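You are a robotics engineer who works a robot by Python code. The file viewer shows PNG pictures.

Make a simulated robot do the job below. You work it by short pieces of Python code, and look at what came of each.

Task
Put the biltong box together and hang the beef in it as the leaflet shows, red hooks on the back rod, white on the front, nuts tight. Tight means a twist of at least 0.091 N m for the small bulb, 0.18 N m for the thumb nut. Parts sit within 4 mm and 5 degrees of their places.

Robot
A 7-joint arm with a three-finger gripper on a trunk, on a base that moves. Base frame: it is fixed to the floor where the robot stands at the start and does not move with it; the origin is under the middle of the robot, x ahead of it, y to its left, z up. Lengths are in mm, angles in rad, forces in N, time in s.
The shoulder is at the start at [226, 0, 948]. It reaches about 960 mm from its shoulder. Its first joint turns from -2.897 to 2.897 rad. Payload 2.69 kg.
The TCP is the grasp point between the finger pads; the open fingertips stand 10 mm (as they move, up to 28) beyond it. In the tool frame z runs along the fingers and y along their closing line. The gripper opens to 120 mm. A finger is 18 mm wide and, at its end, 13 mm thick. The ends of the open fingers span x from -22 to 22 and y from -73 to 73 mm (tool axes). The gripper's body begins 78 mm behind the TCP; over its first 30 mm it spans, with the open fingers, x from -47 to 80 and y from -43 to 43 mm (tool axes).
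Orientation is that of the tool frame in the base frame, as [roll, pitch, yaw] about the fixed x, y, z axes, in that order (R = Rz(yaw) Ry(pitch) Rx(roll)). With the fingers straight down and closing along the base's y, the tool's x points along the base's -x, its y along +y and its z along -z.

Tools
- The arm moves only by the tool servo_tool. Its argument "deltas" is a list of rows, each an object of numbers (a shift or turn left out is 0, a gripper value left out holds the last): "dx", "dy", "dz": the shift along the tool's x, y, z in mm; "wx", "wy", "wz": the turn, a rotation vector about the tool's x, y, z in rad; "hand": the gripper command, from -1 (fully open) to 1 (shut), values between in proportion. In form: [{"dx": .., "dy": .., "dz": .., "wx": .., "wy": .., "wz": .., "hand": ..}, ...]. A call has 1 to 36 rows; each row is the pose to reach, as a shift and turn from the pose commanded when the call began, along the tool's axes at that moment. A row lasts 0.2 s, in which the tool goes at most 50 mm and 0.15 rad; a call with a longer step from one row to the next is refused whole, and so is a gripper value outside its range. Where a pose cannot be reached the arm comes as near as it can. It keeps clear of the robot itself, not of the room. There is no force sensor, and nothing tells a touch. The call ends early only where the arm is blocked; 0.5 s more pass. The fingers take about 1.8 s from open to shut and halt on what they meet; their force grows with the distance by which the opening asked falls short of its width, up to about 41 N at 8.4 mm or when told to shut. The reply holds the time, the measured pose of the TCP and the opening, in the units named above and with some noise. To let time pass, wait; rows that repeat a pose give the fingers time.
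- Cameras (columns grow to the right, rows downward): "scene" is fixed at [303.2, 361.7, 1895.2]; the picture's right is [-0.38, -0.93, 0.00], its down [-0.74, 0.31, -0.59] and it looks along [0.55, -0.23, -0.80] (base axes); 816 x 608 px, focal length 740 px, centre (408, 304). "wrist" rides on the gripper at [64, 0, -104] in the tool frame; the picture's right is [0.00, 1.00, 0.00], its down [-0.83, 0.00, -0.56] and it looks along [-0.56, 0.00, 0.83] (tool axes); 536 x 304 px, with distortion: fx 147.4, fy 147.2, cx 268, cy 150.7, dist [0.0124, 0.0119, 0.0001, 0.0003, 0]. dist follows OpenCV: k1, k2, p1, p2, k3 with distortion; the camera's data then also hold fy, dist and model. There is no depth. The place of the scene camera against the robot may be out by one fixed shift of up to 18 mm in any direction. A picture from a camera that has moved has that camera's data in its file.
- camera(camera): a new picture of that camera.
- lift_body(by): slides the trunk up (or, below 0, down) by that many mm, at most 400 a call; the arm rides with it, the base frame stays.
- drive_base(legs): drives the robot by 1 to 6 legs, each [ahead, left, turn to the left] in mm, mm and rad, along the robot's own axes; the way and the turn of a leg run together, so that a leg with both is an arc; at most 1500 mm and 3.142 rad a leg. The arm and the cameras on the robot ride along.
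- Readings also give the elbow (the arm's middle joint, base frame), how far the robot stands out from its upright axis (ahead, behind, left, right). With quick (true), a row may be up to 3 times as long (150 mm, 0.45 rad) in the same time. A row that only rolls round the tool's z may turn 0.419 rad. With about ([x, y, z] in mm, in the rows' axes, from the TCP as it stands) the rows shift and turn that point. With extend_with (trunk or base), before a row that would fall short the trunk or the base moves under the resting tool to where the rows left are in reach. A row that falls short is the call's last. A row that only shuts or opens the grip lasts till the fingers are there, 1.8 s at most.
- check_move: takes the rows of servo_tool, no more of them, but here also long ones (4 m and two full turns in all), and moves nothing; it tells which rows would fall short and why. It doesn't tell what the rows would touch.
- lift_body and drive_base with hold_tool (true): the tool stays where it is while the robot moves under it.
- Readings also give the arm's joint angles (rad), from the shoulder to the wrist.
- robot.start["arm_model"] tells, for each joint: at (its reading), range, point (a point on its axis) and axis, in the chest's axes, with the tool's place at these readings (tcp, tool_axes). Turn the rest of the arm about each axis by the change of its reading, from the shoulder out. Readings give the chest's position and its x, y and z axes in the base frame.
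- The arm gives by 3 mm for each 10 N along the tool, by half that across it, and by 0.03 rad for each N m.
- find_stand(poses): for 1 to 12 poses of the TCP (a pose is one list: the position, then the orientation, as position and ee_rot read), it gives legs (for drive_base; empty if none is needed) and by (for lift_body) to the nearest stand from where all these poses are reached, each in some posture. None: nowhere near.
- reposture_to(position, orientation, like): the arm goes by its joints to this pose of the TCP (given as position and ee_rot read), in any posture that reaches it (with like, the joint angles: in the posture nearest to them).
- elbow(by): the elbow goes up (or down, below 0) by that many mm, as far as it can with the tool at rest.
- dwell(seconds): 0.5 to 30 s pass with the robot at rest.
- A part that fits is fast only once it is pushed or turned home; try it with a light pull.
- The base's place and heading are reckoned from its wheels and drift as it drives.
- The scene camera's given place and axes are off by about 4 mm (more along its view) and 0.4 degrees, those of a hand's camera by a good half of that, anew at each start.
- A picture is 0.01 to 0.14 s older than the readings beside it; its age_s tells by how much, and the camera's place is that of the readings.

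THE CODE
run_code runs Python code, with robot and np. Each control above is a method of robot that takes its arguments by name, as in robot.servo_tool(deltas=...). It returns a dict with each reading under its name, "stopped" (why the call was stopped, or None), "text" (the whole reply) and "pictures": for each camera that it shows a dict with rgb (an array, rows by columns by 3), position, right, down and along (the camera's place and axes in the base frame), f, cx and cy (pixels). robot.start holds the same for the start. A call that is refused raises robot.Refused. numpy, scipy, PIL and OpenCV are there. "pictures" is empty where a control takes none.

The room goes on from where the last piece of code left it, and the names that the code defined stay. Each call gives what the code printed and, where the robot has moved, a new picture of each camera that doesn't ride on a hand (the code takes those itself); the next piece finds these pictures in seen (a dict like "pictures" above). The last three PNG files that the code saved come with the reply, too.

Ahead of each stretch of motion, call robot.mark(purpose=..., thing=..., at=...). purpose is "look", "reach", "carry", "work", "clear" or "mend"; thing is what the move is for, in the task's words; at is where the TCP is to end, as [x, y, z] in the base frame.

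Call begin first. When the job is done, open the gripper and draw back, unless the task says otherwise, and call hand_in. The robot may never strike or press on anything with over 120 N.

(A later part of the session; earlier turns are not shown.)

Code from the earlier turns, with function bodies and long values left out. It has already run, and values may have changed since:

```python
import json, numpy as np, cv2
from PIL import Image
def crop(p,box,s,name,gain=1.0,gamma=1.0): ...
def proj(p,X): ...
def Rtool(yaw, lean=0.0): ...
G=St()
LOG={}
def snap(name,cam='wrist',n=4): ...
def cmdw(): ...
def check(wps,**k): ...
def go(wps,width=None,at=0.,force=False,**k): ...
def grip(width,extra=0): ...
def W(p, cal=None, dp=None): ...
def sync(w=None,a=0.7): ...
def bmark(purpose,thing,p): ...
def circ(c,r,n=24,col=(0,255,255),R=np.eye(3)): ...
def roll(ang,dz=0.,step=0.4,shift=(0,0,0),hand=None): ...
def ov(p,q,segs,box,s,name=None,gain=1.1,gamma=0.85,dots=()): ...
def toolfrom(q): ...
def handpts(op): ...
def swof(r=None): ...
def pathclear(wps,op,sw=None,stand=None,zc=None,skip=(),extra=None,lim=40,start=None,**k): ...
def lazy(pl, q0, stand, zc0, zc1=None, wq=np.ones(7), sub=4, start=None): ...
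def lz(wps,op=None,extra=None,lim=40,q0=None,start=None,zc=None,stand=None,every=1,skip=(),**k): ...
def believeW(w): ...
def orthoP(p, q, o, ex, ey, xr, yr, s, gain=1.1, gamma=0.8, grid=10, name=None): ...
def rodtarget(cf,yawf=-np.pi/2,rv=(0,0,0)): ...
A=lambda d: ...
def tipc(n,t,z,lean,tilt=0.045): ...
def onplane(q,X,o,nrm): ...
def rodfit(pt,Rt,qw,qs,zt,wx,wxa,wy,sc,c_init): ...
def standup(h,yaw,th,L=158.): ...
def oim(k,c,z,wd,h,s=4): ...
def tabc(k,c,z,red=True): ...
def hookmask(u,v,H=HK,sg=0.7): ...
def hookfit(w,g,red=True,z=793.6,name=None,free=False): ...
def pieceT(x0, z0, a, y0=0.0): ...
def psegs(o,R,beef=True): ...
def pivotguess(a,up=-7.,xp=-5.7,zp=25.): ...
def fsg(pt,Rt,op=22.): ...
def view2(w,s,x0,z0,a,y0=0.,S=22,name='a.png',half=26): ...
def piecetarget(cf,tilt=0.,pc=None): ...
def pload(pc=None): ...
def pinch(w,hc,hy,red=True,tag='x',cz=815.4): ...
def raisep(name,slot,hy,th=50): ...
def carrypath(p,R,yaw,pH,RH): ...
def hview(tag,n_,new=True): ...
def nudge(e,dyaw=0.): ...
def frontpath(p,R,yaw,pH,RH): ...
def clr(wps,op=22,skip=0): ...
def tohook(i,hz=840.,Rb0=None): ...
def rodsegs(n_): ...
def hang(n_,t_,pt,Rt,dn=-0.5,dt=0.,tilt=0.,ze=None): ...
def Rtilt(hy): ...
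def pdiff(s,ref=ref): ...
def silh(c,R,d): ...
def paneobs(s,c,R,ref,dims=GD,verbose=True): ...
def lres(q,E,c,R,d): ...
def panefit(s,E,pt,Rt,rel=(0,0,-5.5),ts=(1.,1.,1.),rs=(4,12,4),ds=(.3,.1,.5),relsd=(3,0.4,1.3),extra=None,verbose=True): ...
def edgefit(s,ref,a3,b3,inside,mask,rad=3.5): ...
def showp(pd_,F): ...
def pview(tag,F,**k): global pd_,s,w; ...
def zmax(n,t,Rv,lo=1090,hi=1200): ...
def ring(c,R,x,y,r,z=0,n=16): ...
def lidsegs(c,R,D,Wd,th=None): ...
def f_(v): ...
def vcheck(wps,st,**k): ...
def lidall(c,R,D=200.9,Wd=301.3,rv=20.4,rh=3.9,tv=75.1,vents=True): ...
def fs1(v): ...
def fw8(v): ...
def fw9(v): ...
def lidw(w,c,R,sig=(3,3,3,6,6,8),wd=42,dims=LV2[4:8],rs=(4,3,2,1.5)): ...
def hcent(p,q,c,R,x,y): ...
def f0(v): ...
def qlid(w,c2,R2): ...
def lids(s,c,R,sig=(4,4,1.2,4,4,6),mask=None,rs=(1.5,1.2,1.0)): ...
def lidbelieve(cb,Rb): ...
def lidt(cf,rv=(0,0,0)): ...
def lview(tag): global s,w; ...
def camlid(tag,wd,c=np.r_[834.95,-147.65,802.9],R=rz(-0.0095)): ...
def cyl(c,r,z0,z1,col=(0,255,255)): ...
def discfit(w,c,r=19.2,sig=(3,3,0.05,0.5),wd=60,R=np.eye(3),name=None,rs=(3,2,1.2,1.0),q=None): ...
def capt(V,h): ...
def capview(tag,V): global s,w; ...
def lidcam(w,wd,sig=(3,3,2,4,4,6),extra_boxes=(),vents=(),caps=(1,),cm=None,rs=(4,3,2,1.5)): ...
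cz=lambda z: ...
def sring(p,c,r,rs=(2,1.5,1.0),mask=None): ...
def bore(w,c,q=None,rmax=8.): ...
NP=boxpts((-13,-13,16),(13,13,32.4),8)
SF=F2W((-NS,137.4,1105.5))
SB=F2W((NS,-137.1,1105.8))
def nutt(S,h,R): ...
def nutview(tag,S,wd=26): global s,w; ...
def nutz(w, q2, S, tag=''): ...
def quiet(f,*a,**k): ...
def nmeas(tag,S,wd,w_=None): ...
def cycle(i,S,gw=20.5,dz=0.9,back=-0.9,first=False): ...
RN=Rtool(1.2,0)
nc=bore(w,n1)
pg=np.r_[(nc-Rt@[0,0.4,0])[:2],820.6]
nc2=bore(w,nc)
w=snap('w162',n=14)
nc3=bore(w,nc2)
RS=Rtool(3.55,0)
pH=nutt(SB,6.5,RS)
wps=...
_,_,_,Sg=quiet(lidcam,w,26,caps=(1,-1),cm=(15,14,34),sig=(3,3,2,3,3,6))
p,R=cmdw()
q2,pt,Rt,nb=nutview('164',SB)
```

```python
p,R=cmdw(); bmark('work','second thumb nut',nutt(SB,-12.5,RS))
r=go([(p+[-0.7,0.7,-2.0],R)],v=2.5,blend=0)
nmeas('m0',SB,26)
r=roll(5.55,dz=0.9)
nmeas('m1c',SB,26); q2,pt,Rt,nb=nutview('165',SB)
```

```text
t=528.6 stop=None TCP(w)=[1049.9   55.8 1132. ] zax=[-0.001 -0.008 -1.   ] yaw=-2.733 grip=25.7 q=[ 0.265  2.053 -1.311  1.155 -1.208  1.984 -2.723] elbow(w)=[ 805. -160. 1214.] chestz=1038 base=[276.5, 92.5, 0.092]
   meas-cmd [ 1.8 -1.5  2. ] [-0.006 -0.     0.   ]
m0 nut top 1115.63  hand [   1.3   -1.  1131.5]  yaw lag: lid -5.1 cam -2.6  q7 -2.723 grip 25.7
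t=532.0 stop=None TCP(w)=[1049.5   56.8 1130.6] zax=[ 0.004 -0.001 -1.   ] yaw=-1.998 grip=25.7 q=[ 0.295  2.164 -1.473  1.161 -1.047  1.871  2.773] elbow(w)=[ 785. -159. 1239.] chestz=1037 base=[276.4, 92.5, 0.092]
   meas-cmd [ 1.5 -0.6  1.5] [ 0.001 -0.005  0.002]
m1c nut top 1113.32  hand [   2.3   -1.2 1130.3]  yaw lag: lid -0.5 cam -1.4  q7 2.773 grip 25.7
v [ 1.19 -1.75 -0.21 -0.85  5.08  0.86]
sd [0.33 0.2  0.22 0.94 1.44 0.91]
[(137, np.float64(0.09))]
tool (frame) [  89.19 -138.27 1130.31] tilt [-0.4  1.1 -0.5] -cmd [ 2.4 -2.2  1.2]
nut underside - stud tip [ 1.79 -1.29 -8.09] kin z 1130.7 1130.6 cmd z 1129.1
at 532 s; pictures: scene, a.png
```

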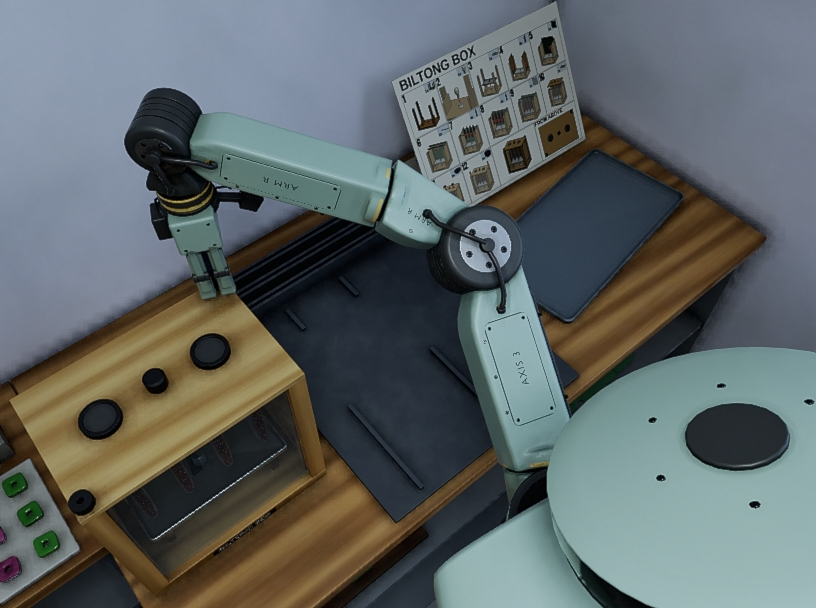

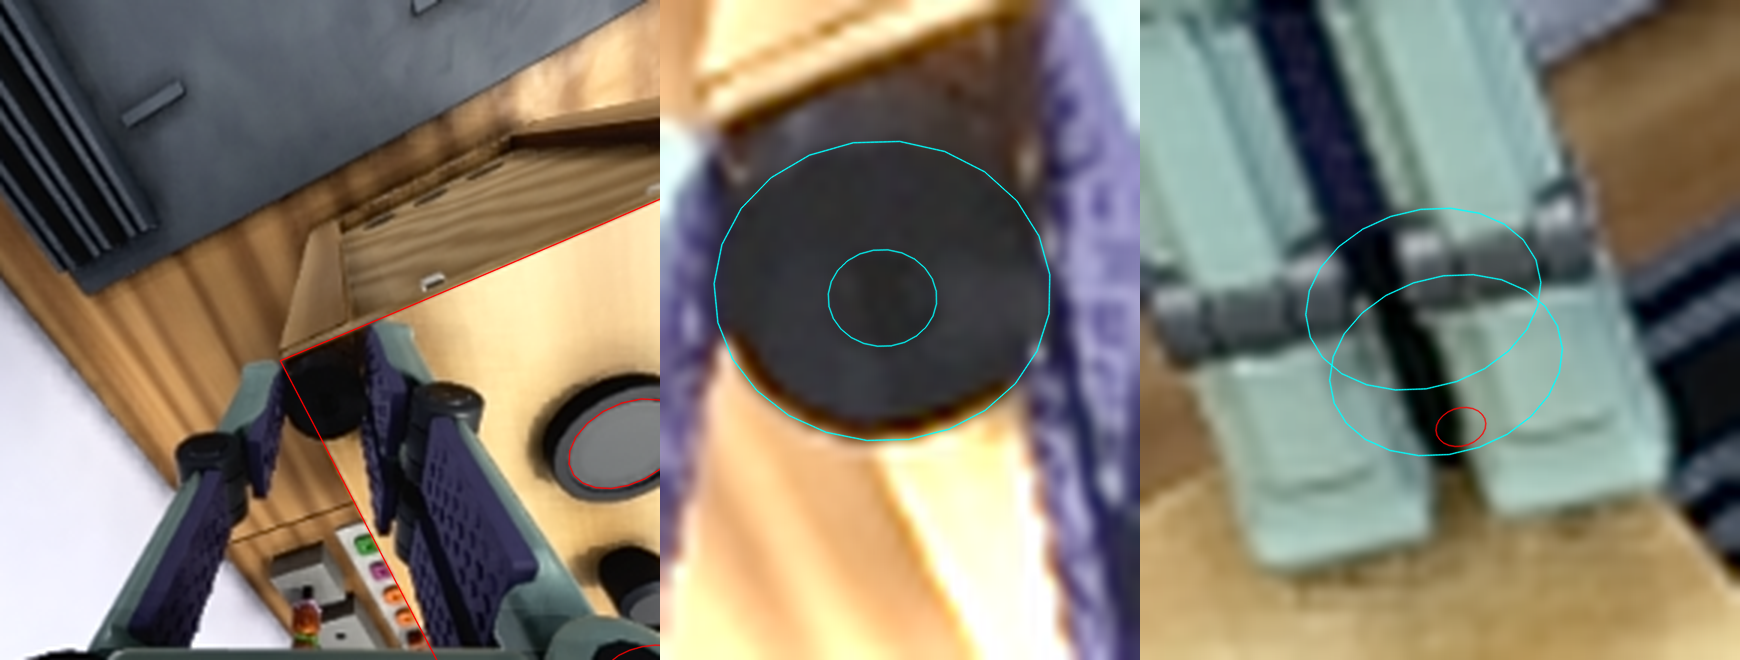

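```python
def cycle(i,S,gw=19.,dz=0.9,back=-0.9,shift=(0,0,0)):
    quiet(grip,36); nmeas('m%do'%i,S,36)
    r=quiet(roll,-5.55,dz=back,shift=shift); assert not r['stopped'] and 'short' not in r['text'],r['text']
    quiet(grip,gw)
    r=quiet(roll,5.55,dz=dz); assert not r['stopped'] and 'short' not in r['text'],r['text']
    return nmeas('m%dc'%(i+1),S,26)
z,yw,pt=cycle(1,SB,back=0.,shift=(1.0,-0.6,0))
zp=z
for i in (2,3):
    z,yw2,pt=cycle(i,SB,back=0.)
    if zp-z<0.45 or yw2-yw>6: break
    zp=z
```

```text
m1o nut top 1113.45  hand [   1.     0.5 1128.4]  yaw lag: lid -3.6 cam 0.3  q7 2.779 grip 36.1
m2c nut top 1112.32  hand [   2.4   -1.1 1127.7]  yaw lag: lid -5.4 cam -2.7  q7 2.777 grip 26.3
m2o nut top 1112.43  hand [   2.1    0.5 1127.6]  yaw lag: lid -8.4 cam -6.1  q7 2.780 grip 36.0
m3c nut top 1111.56  hand [   2.4   -0.9 1126.5]  yaw lag: lid -8.3 cam -6.1  q7 2.784 grip 26.0
m3o nut top 1111.40  hand [   2.2   -0.4 1126. ]  yaw lag: lid -1.6 cam 1.6  q7 2.775 grip 35.9
m4c nut top 1110.65  hand [   2.9    0.1 1125.7]  yaw lag: lid -1.0 cam -0.6  q7 2.779 grip 26.3
at 558 s; pictures: scene
```

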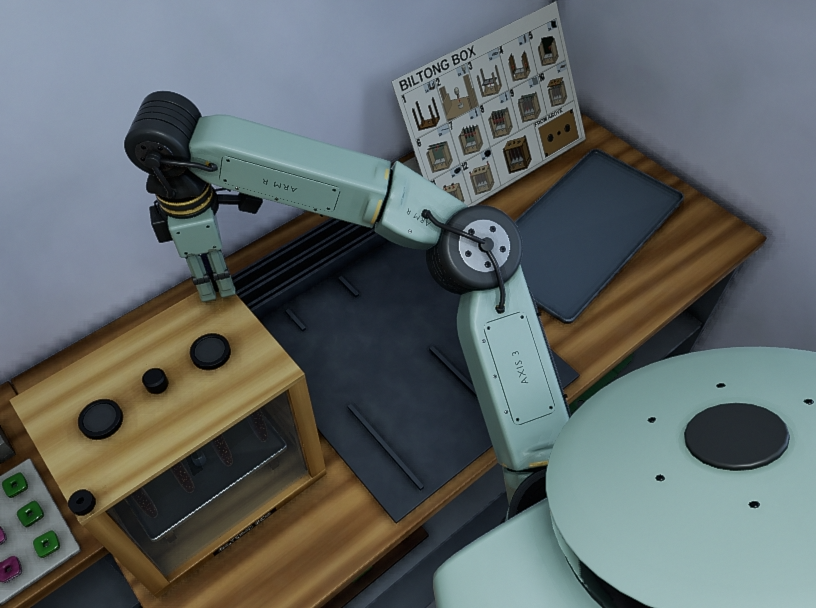

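```python
z,yw2,pt=cycle(4,SB,back=-0.9,dz=0.7)
```

```text
m4o nut top 1110.61  hand [   1.8    0.8 1125.5]  yaw lag: lid -6.6 cam -2.7  q7 2.784 grip 35.9
m5c nut top 1110.29  hand [   2.4   -1.1 1124.8]  yaw lag: lid 8.6 cam 8.7  q7 2.768 grip 26.4
at 566 s; pictures: scene
```

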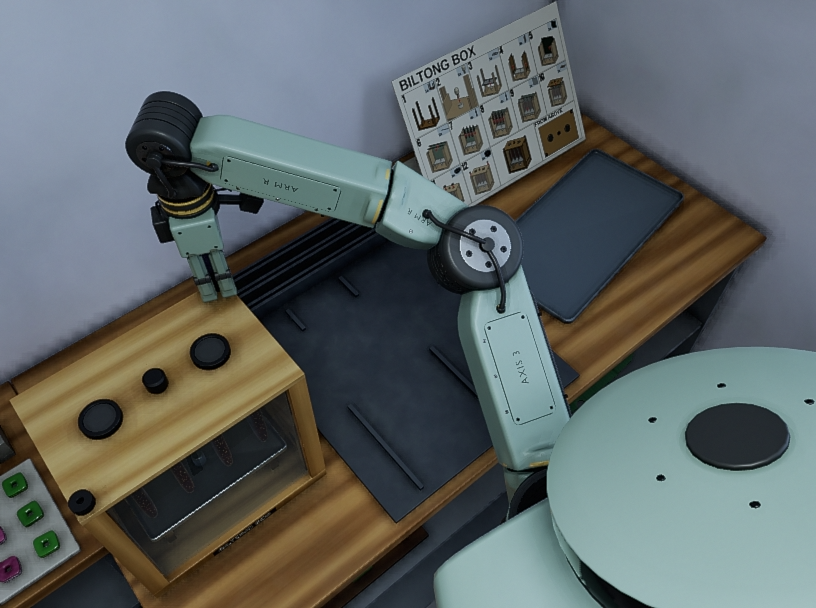

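```python
p,R=cmdw(); bmark('clear','second thumb nut',p+[0,0,28])
grip(37); nmeas('m5o',SB,37); print(G.last['text'])
```

```text
t=566.8 stop=None TCP(w)=[1050.6   57.2 1126.1] zax=[-0.005 -0.001 -1.   ] yaw=-2.001 grip=37.1 q=[ 0.291  2.159 -1.48   1.162 -1.045  1.868  2.779] elbow(w)=[ 787. -158. 1240.] chestz=1039 base=[276.4, 92.5, 0.092]
m5o nut top 1110.03  hand [   2.9   -0.1 1126. ]  yaw lag: lid -7.1 cam -2.0  q7 2.779 grip 37.1
time_s: 566.8
position: [992.9, 368.8, 1126.1]
ee_rot: [3.137, -0.003, -1.707]
grip_width: 37.1
joint angles: [0.291, 2.159, -1.48, 1.162, -1.045, 1.868, 2.779]
elbow: [803.1, 86.3, 1239.8]
joints allow a turn about the tool's z of: [0.175, -5.76]
trunk travel left (down, up): [-615.0, -2.0]
robot x, y, heading: [276.4, 92.5, 0.092]
stands out: [787.0, 306.0, 306.0, 306.0]
chest position: [405.8, 102.1, 1039.2]
chest axes: [[0.9957, 0.0924, 0.0], [-0.0924, 0.9957, 0.0001], [0.0, -0.0001, 1.0]]
at 567 s; pictures: scene
```

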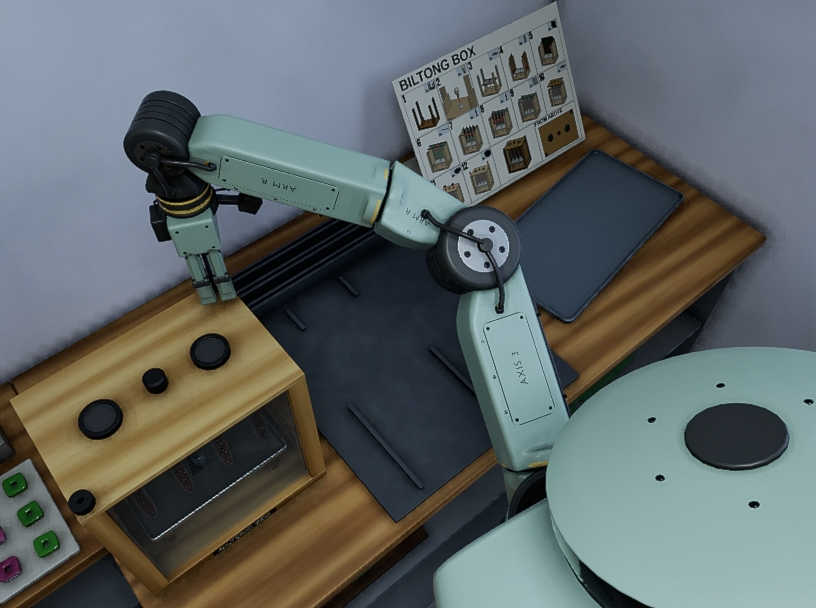

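```python
p,R=cmdw(); bmark('clear','second thumb nut',(985,-150,1140))
wps=[(p+[0,0,27],R,0.6),((1035,-10,1153),R),((985,-150,1140),R)]
r=go(wps,width=70,at=2.,blend=16)
s=snap('s170','scene',24); w=snap('w170',n=12)
crop(s,(0,255,345,608),3.4,'a.png',1.35,0.8)
i=[]
for S in (SF,SB):
    u=proj(W(s),S).round().astype(int); i.append(ov(s,W(s),cyl(S,13,1099,1110),(u[0]-25,u[1]-25,u[0]+25,u[1]+25),14,None,1.7,0.7))
Image.fromarray(np.hstack(i)).save('b.png')
crop(w,(0,0,536,220),3,'c.png',1.1,0.85)
```

```text
t=569.0 stop=None TCP(w)=[ 984.9 -150.3 1140. ] zax=[-0.002  0.001 -1.   ] yaw=-2.001 grip=70.0 q=[ 0.853  2.101 -1.236  1.419 -1.058  1.937  2.553] elbow(w)=[ 688. -298. 1231.] chestz=1039 base=[276.4, 92.5, 0.092]
   meas-cmd [-0.1 -0.3  0. ] [ 0.003  0.001 -0.001]
at 569 s; pictures: scene, a.png, b.png, c.png
```

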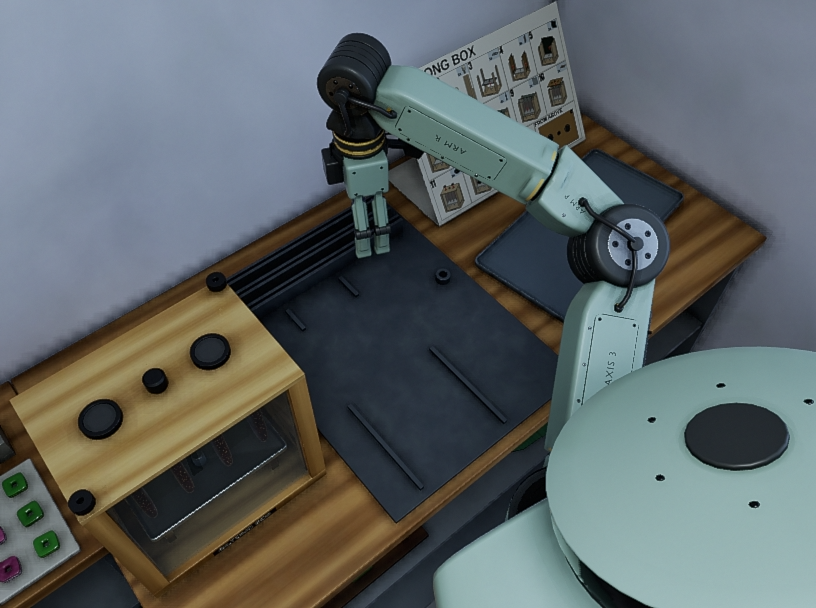

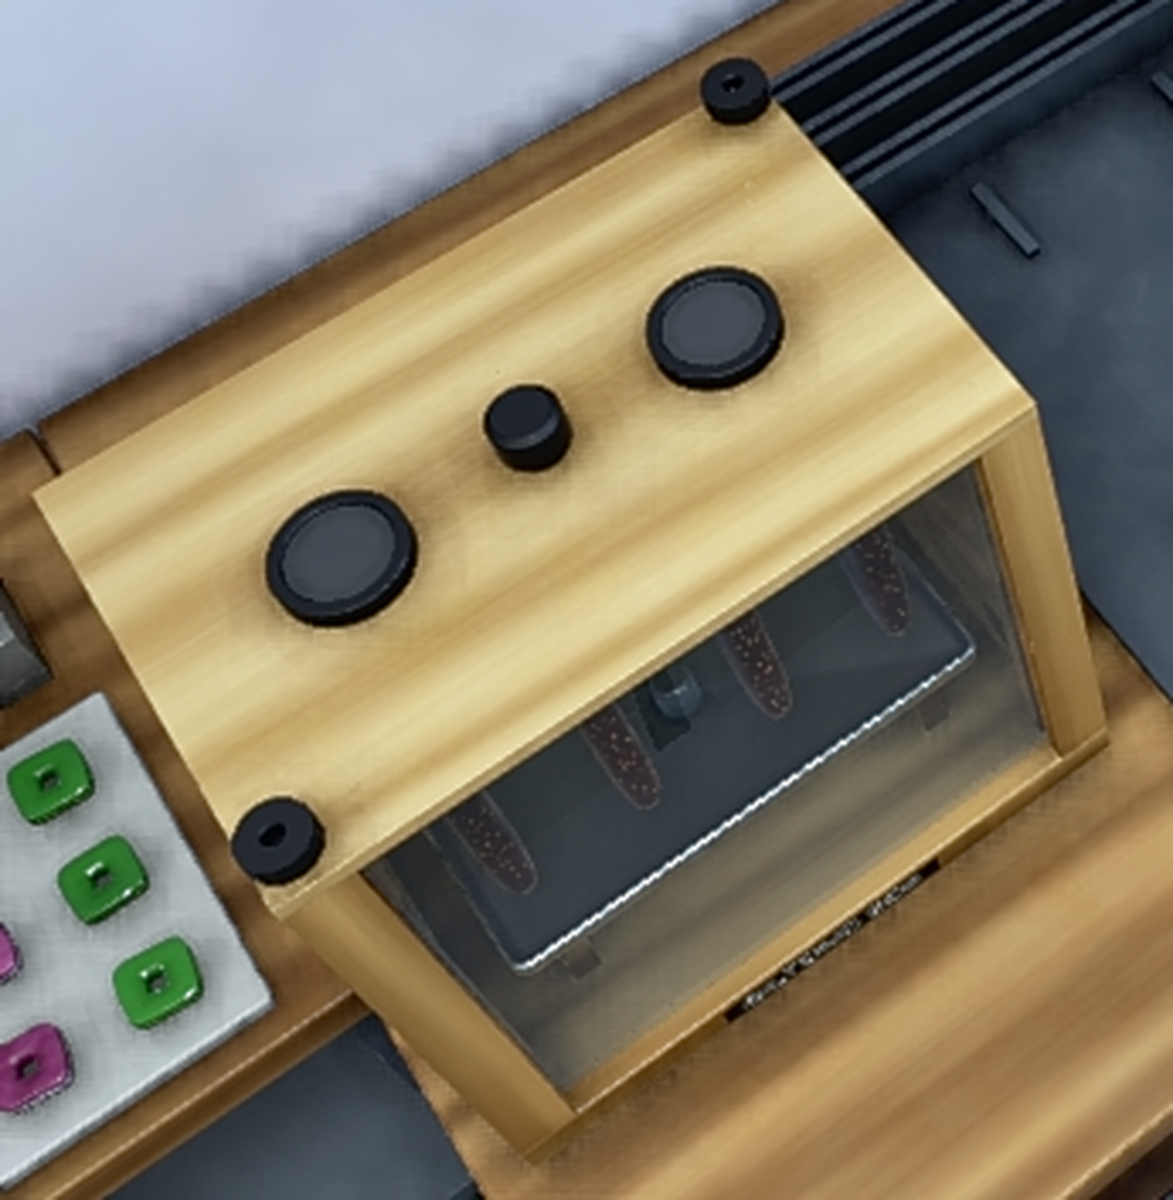

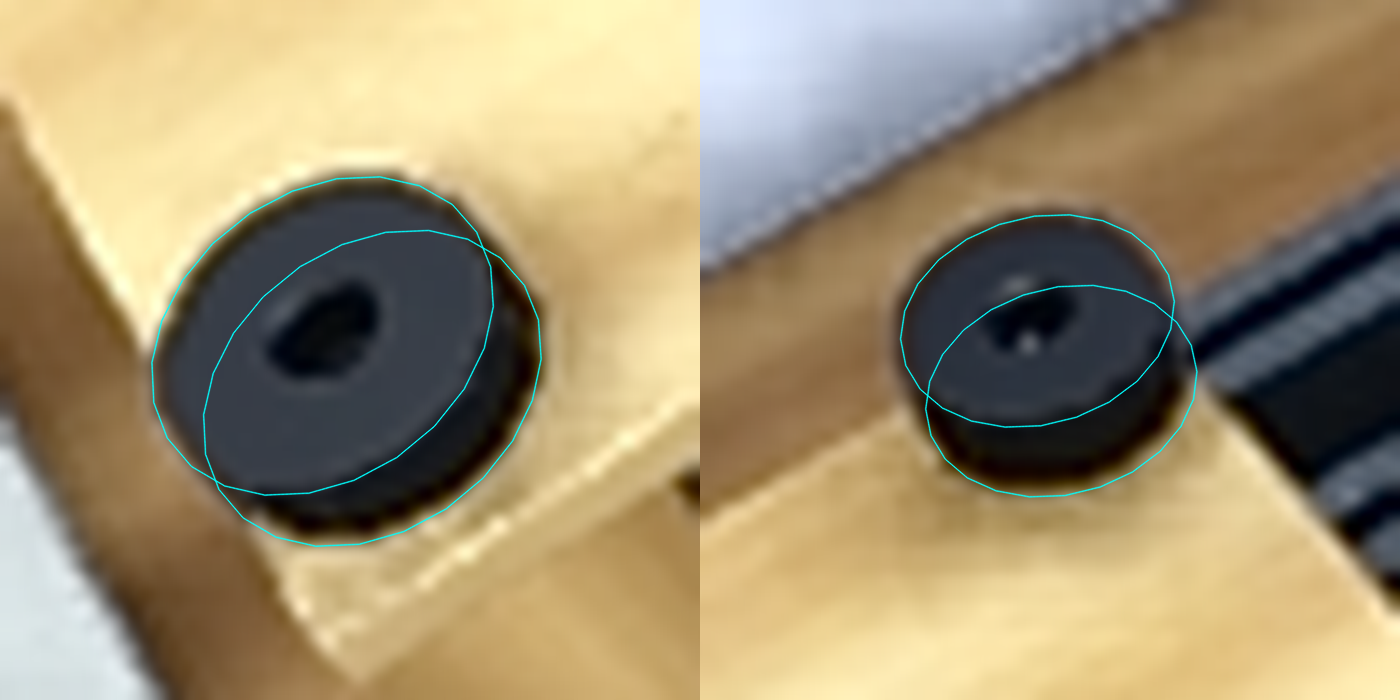

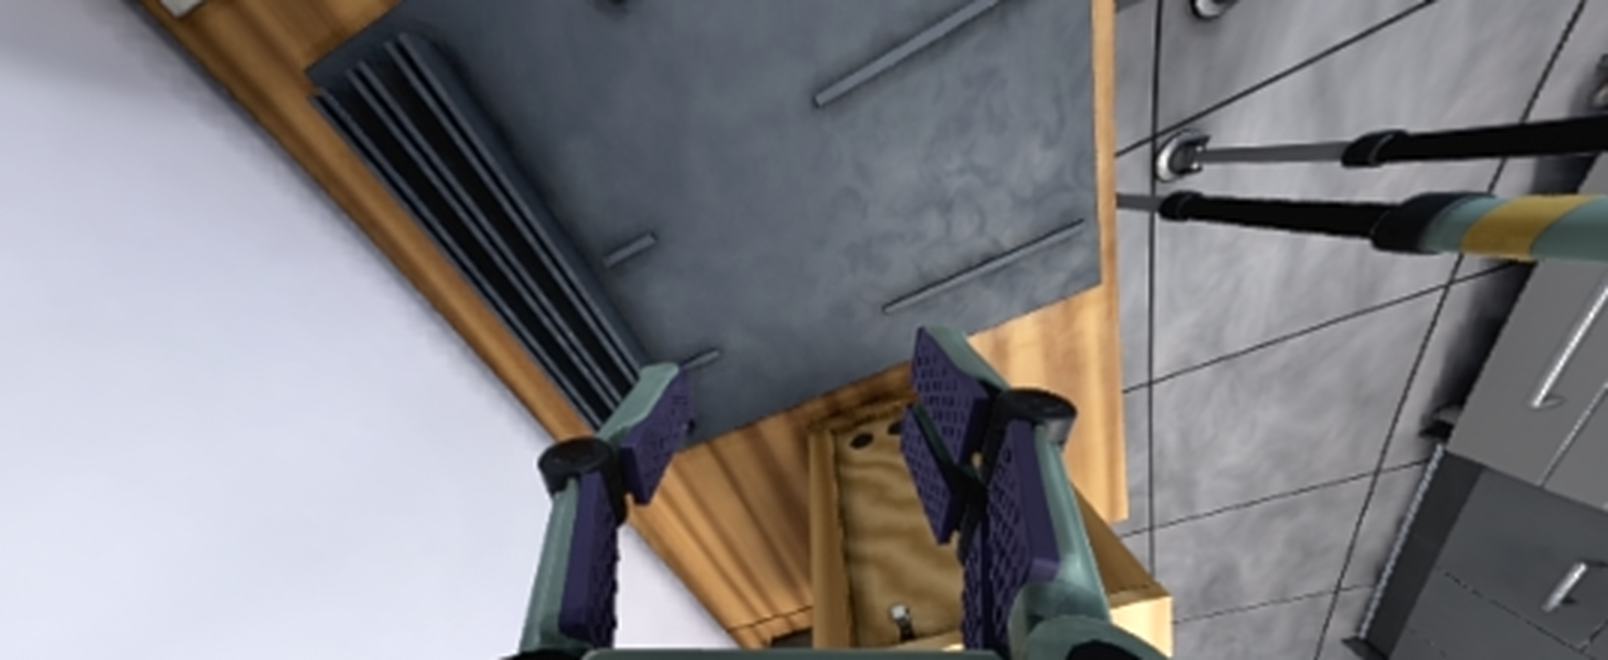

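```python
pd_,_=pdiff(s,LOG['s136']['rgb']); ov(pd_,W(s),[],(0,255,345,608),3,'a.png',1,1)
pd2,_=pdiff(s,LOG['s128']['rgb']); ov(pd2,W(s),[],(80,380,345,608),4,'b.png',1,1)
```

```text
at 569 s; pictures: a.png, b.png
```

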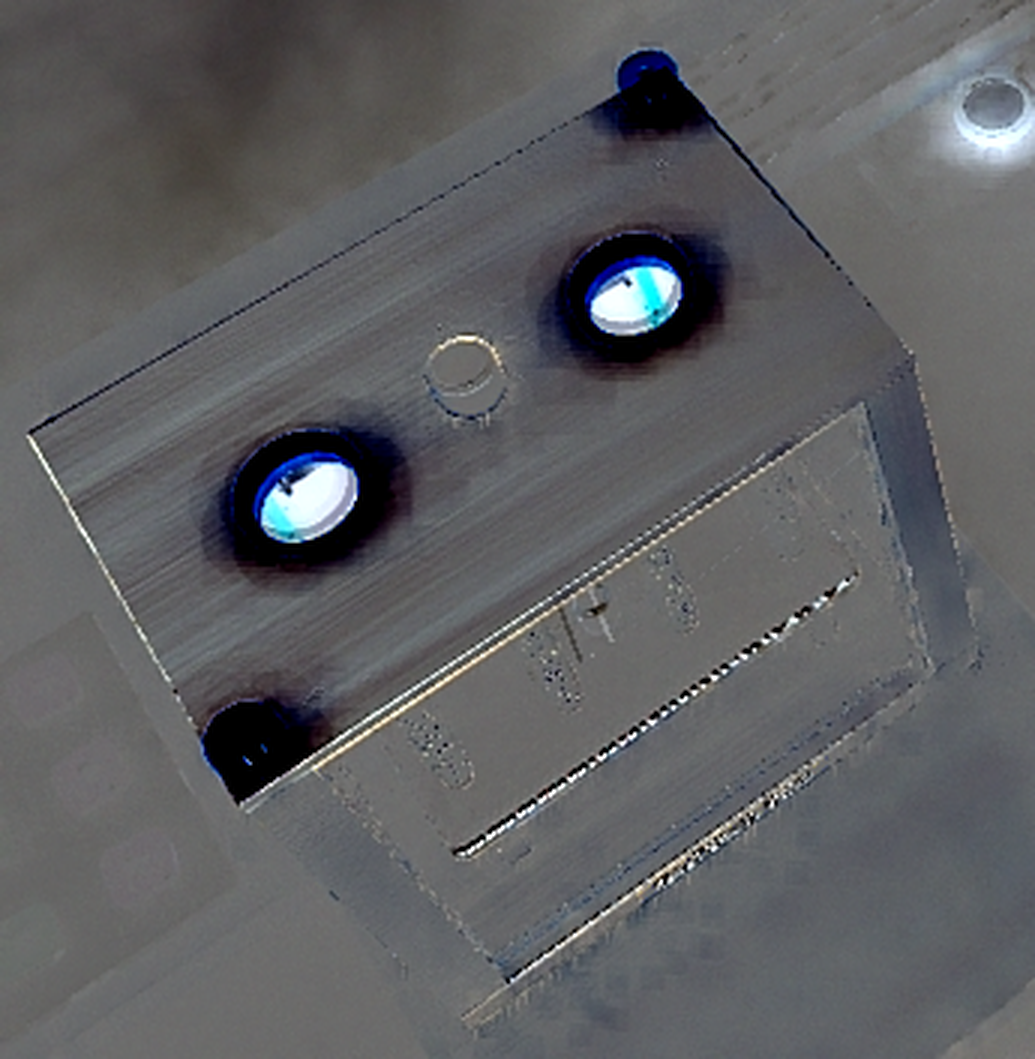

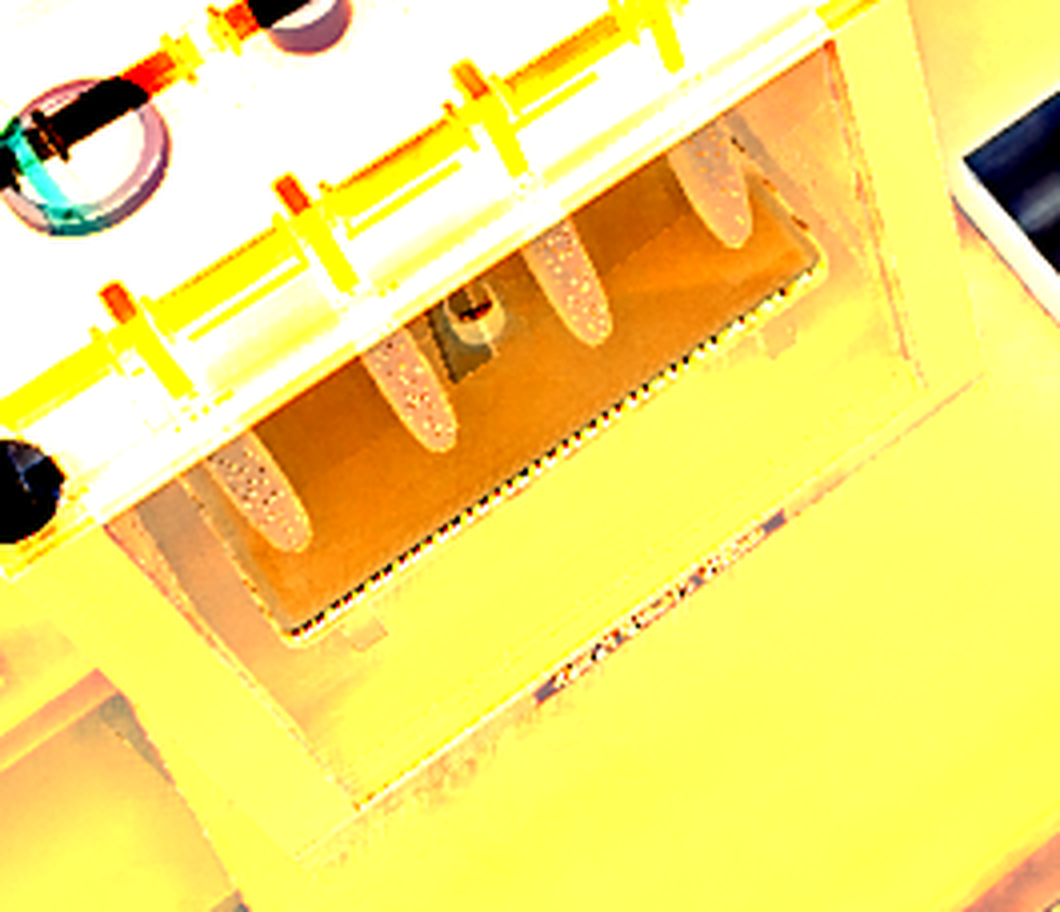

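Request:
hand_in()

```text
Handed in.
```

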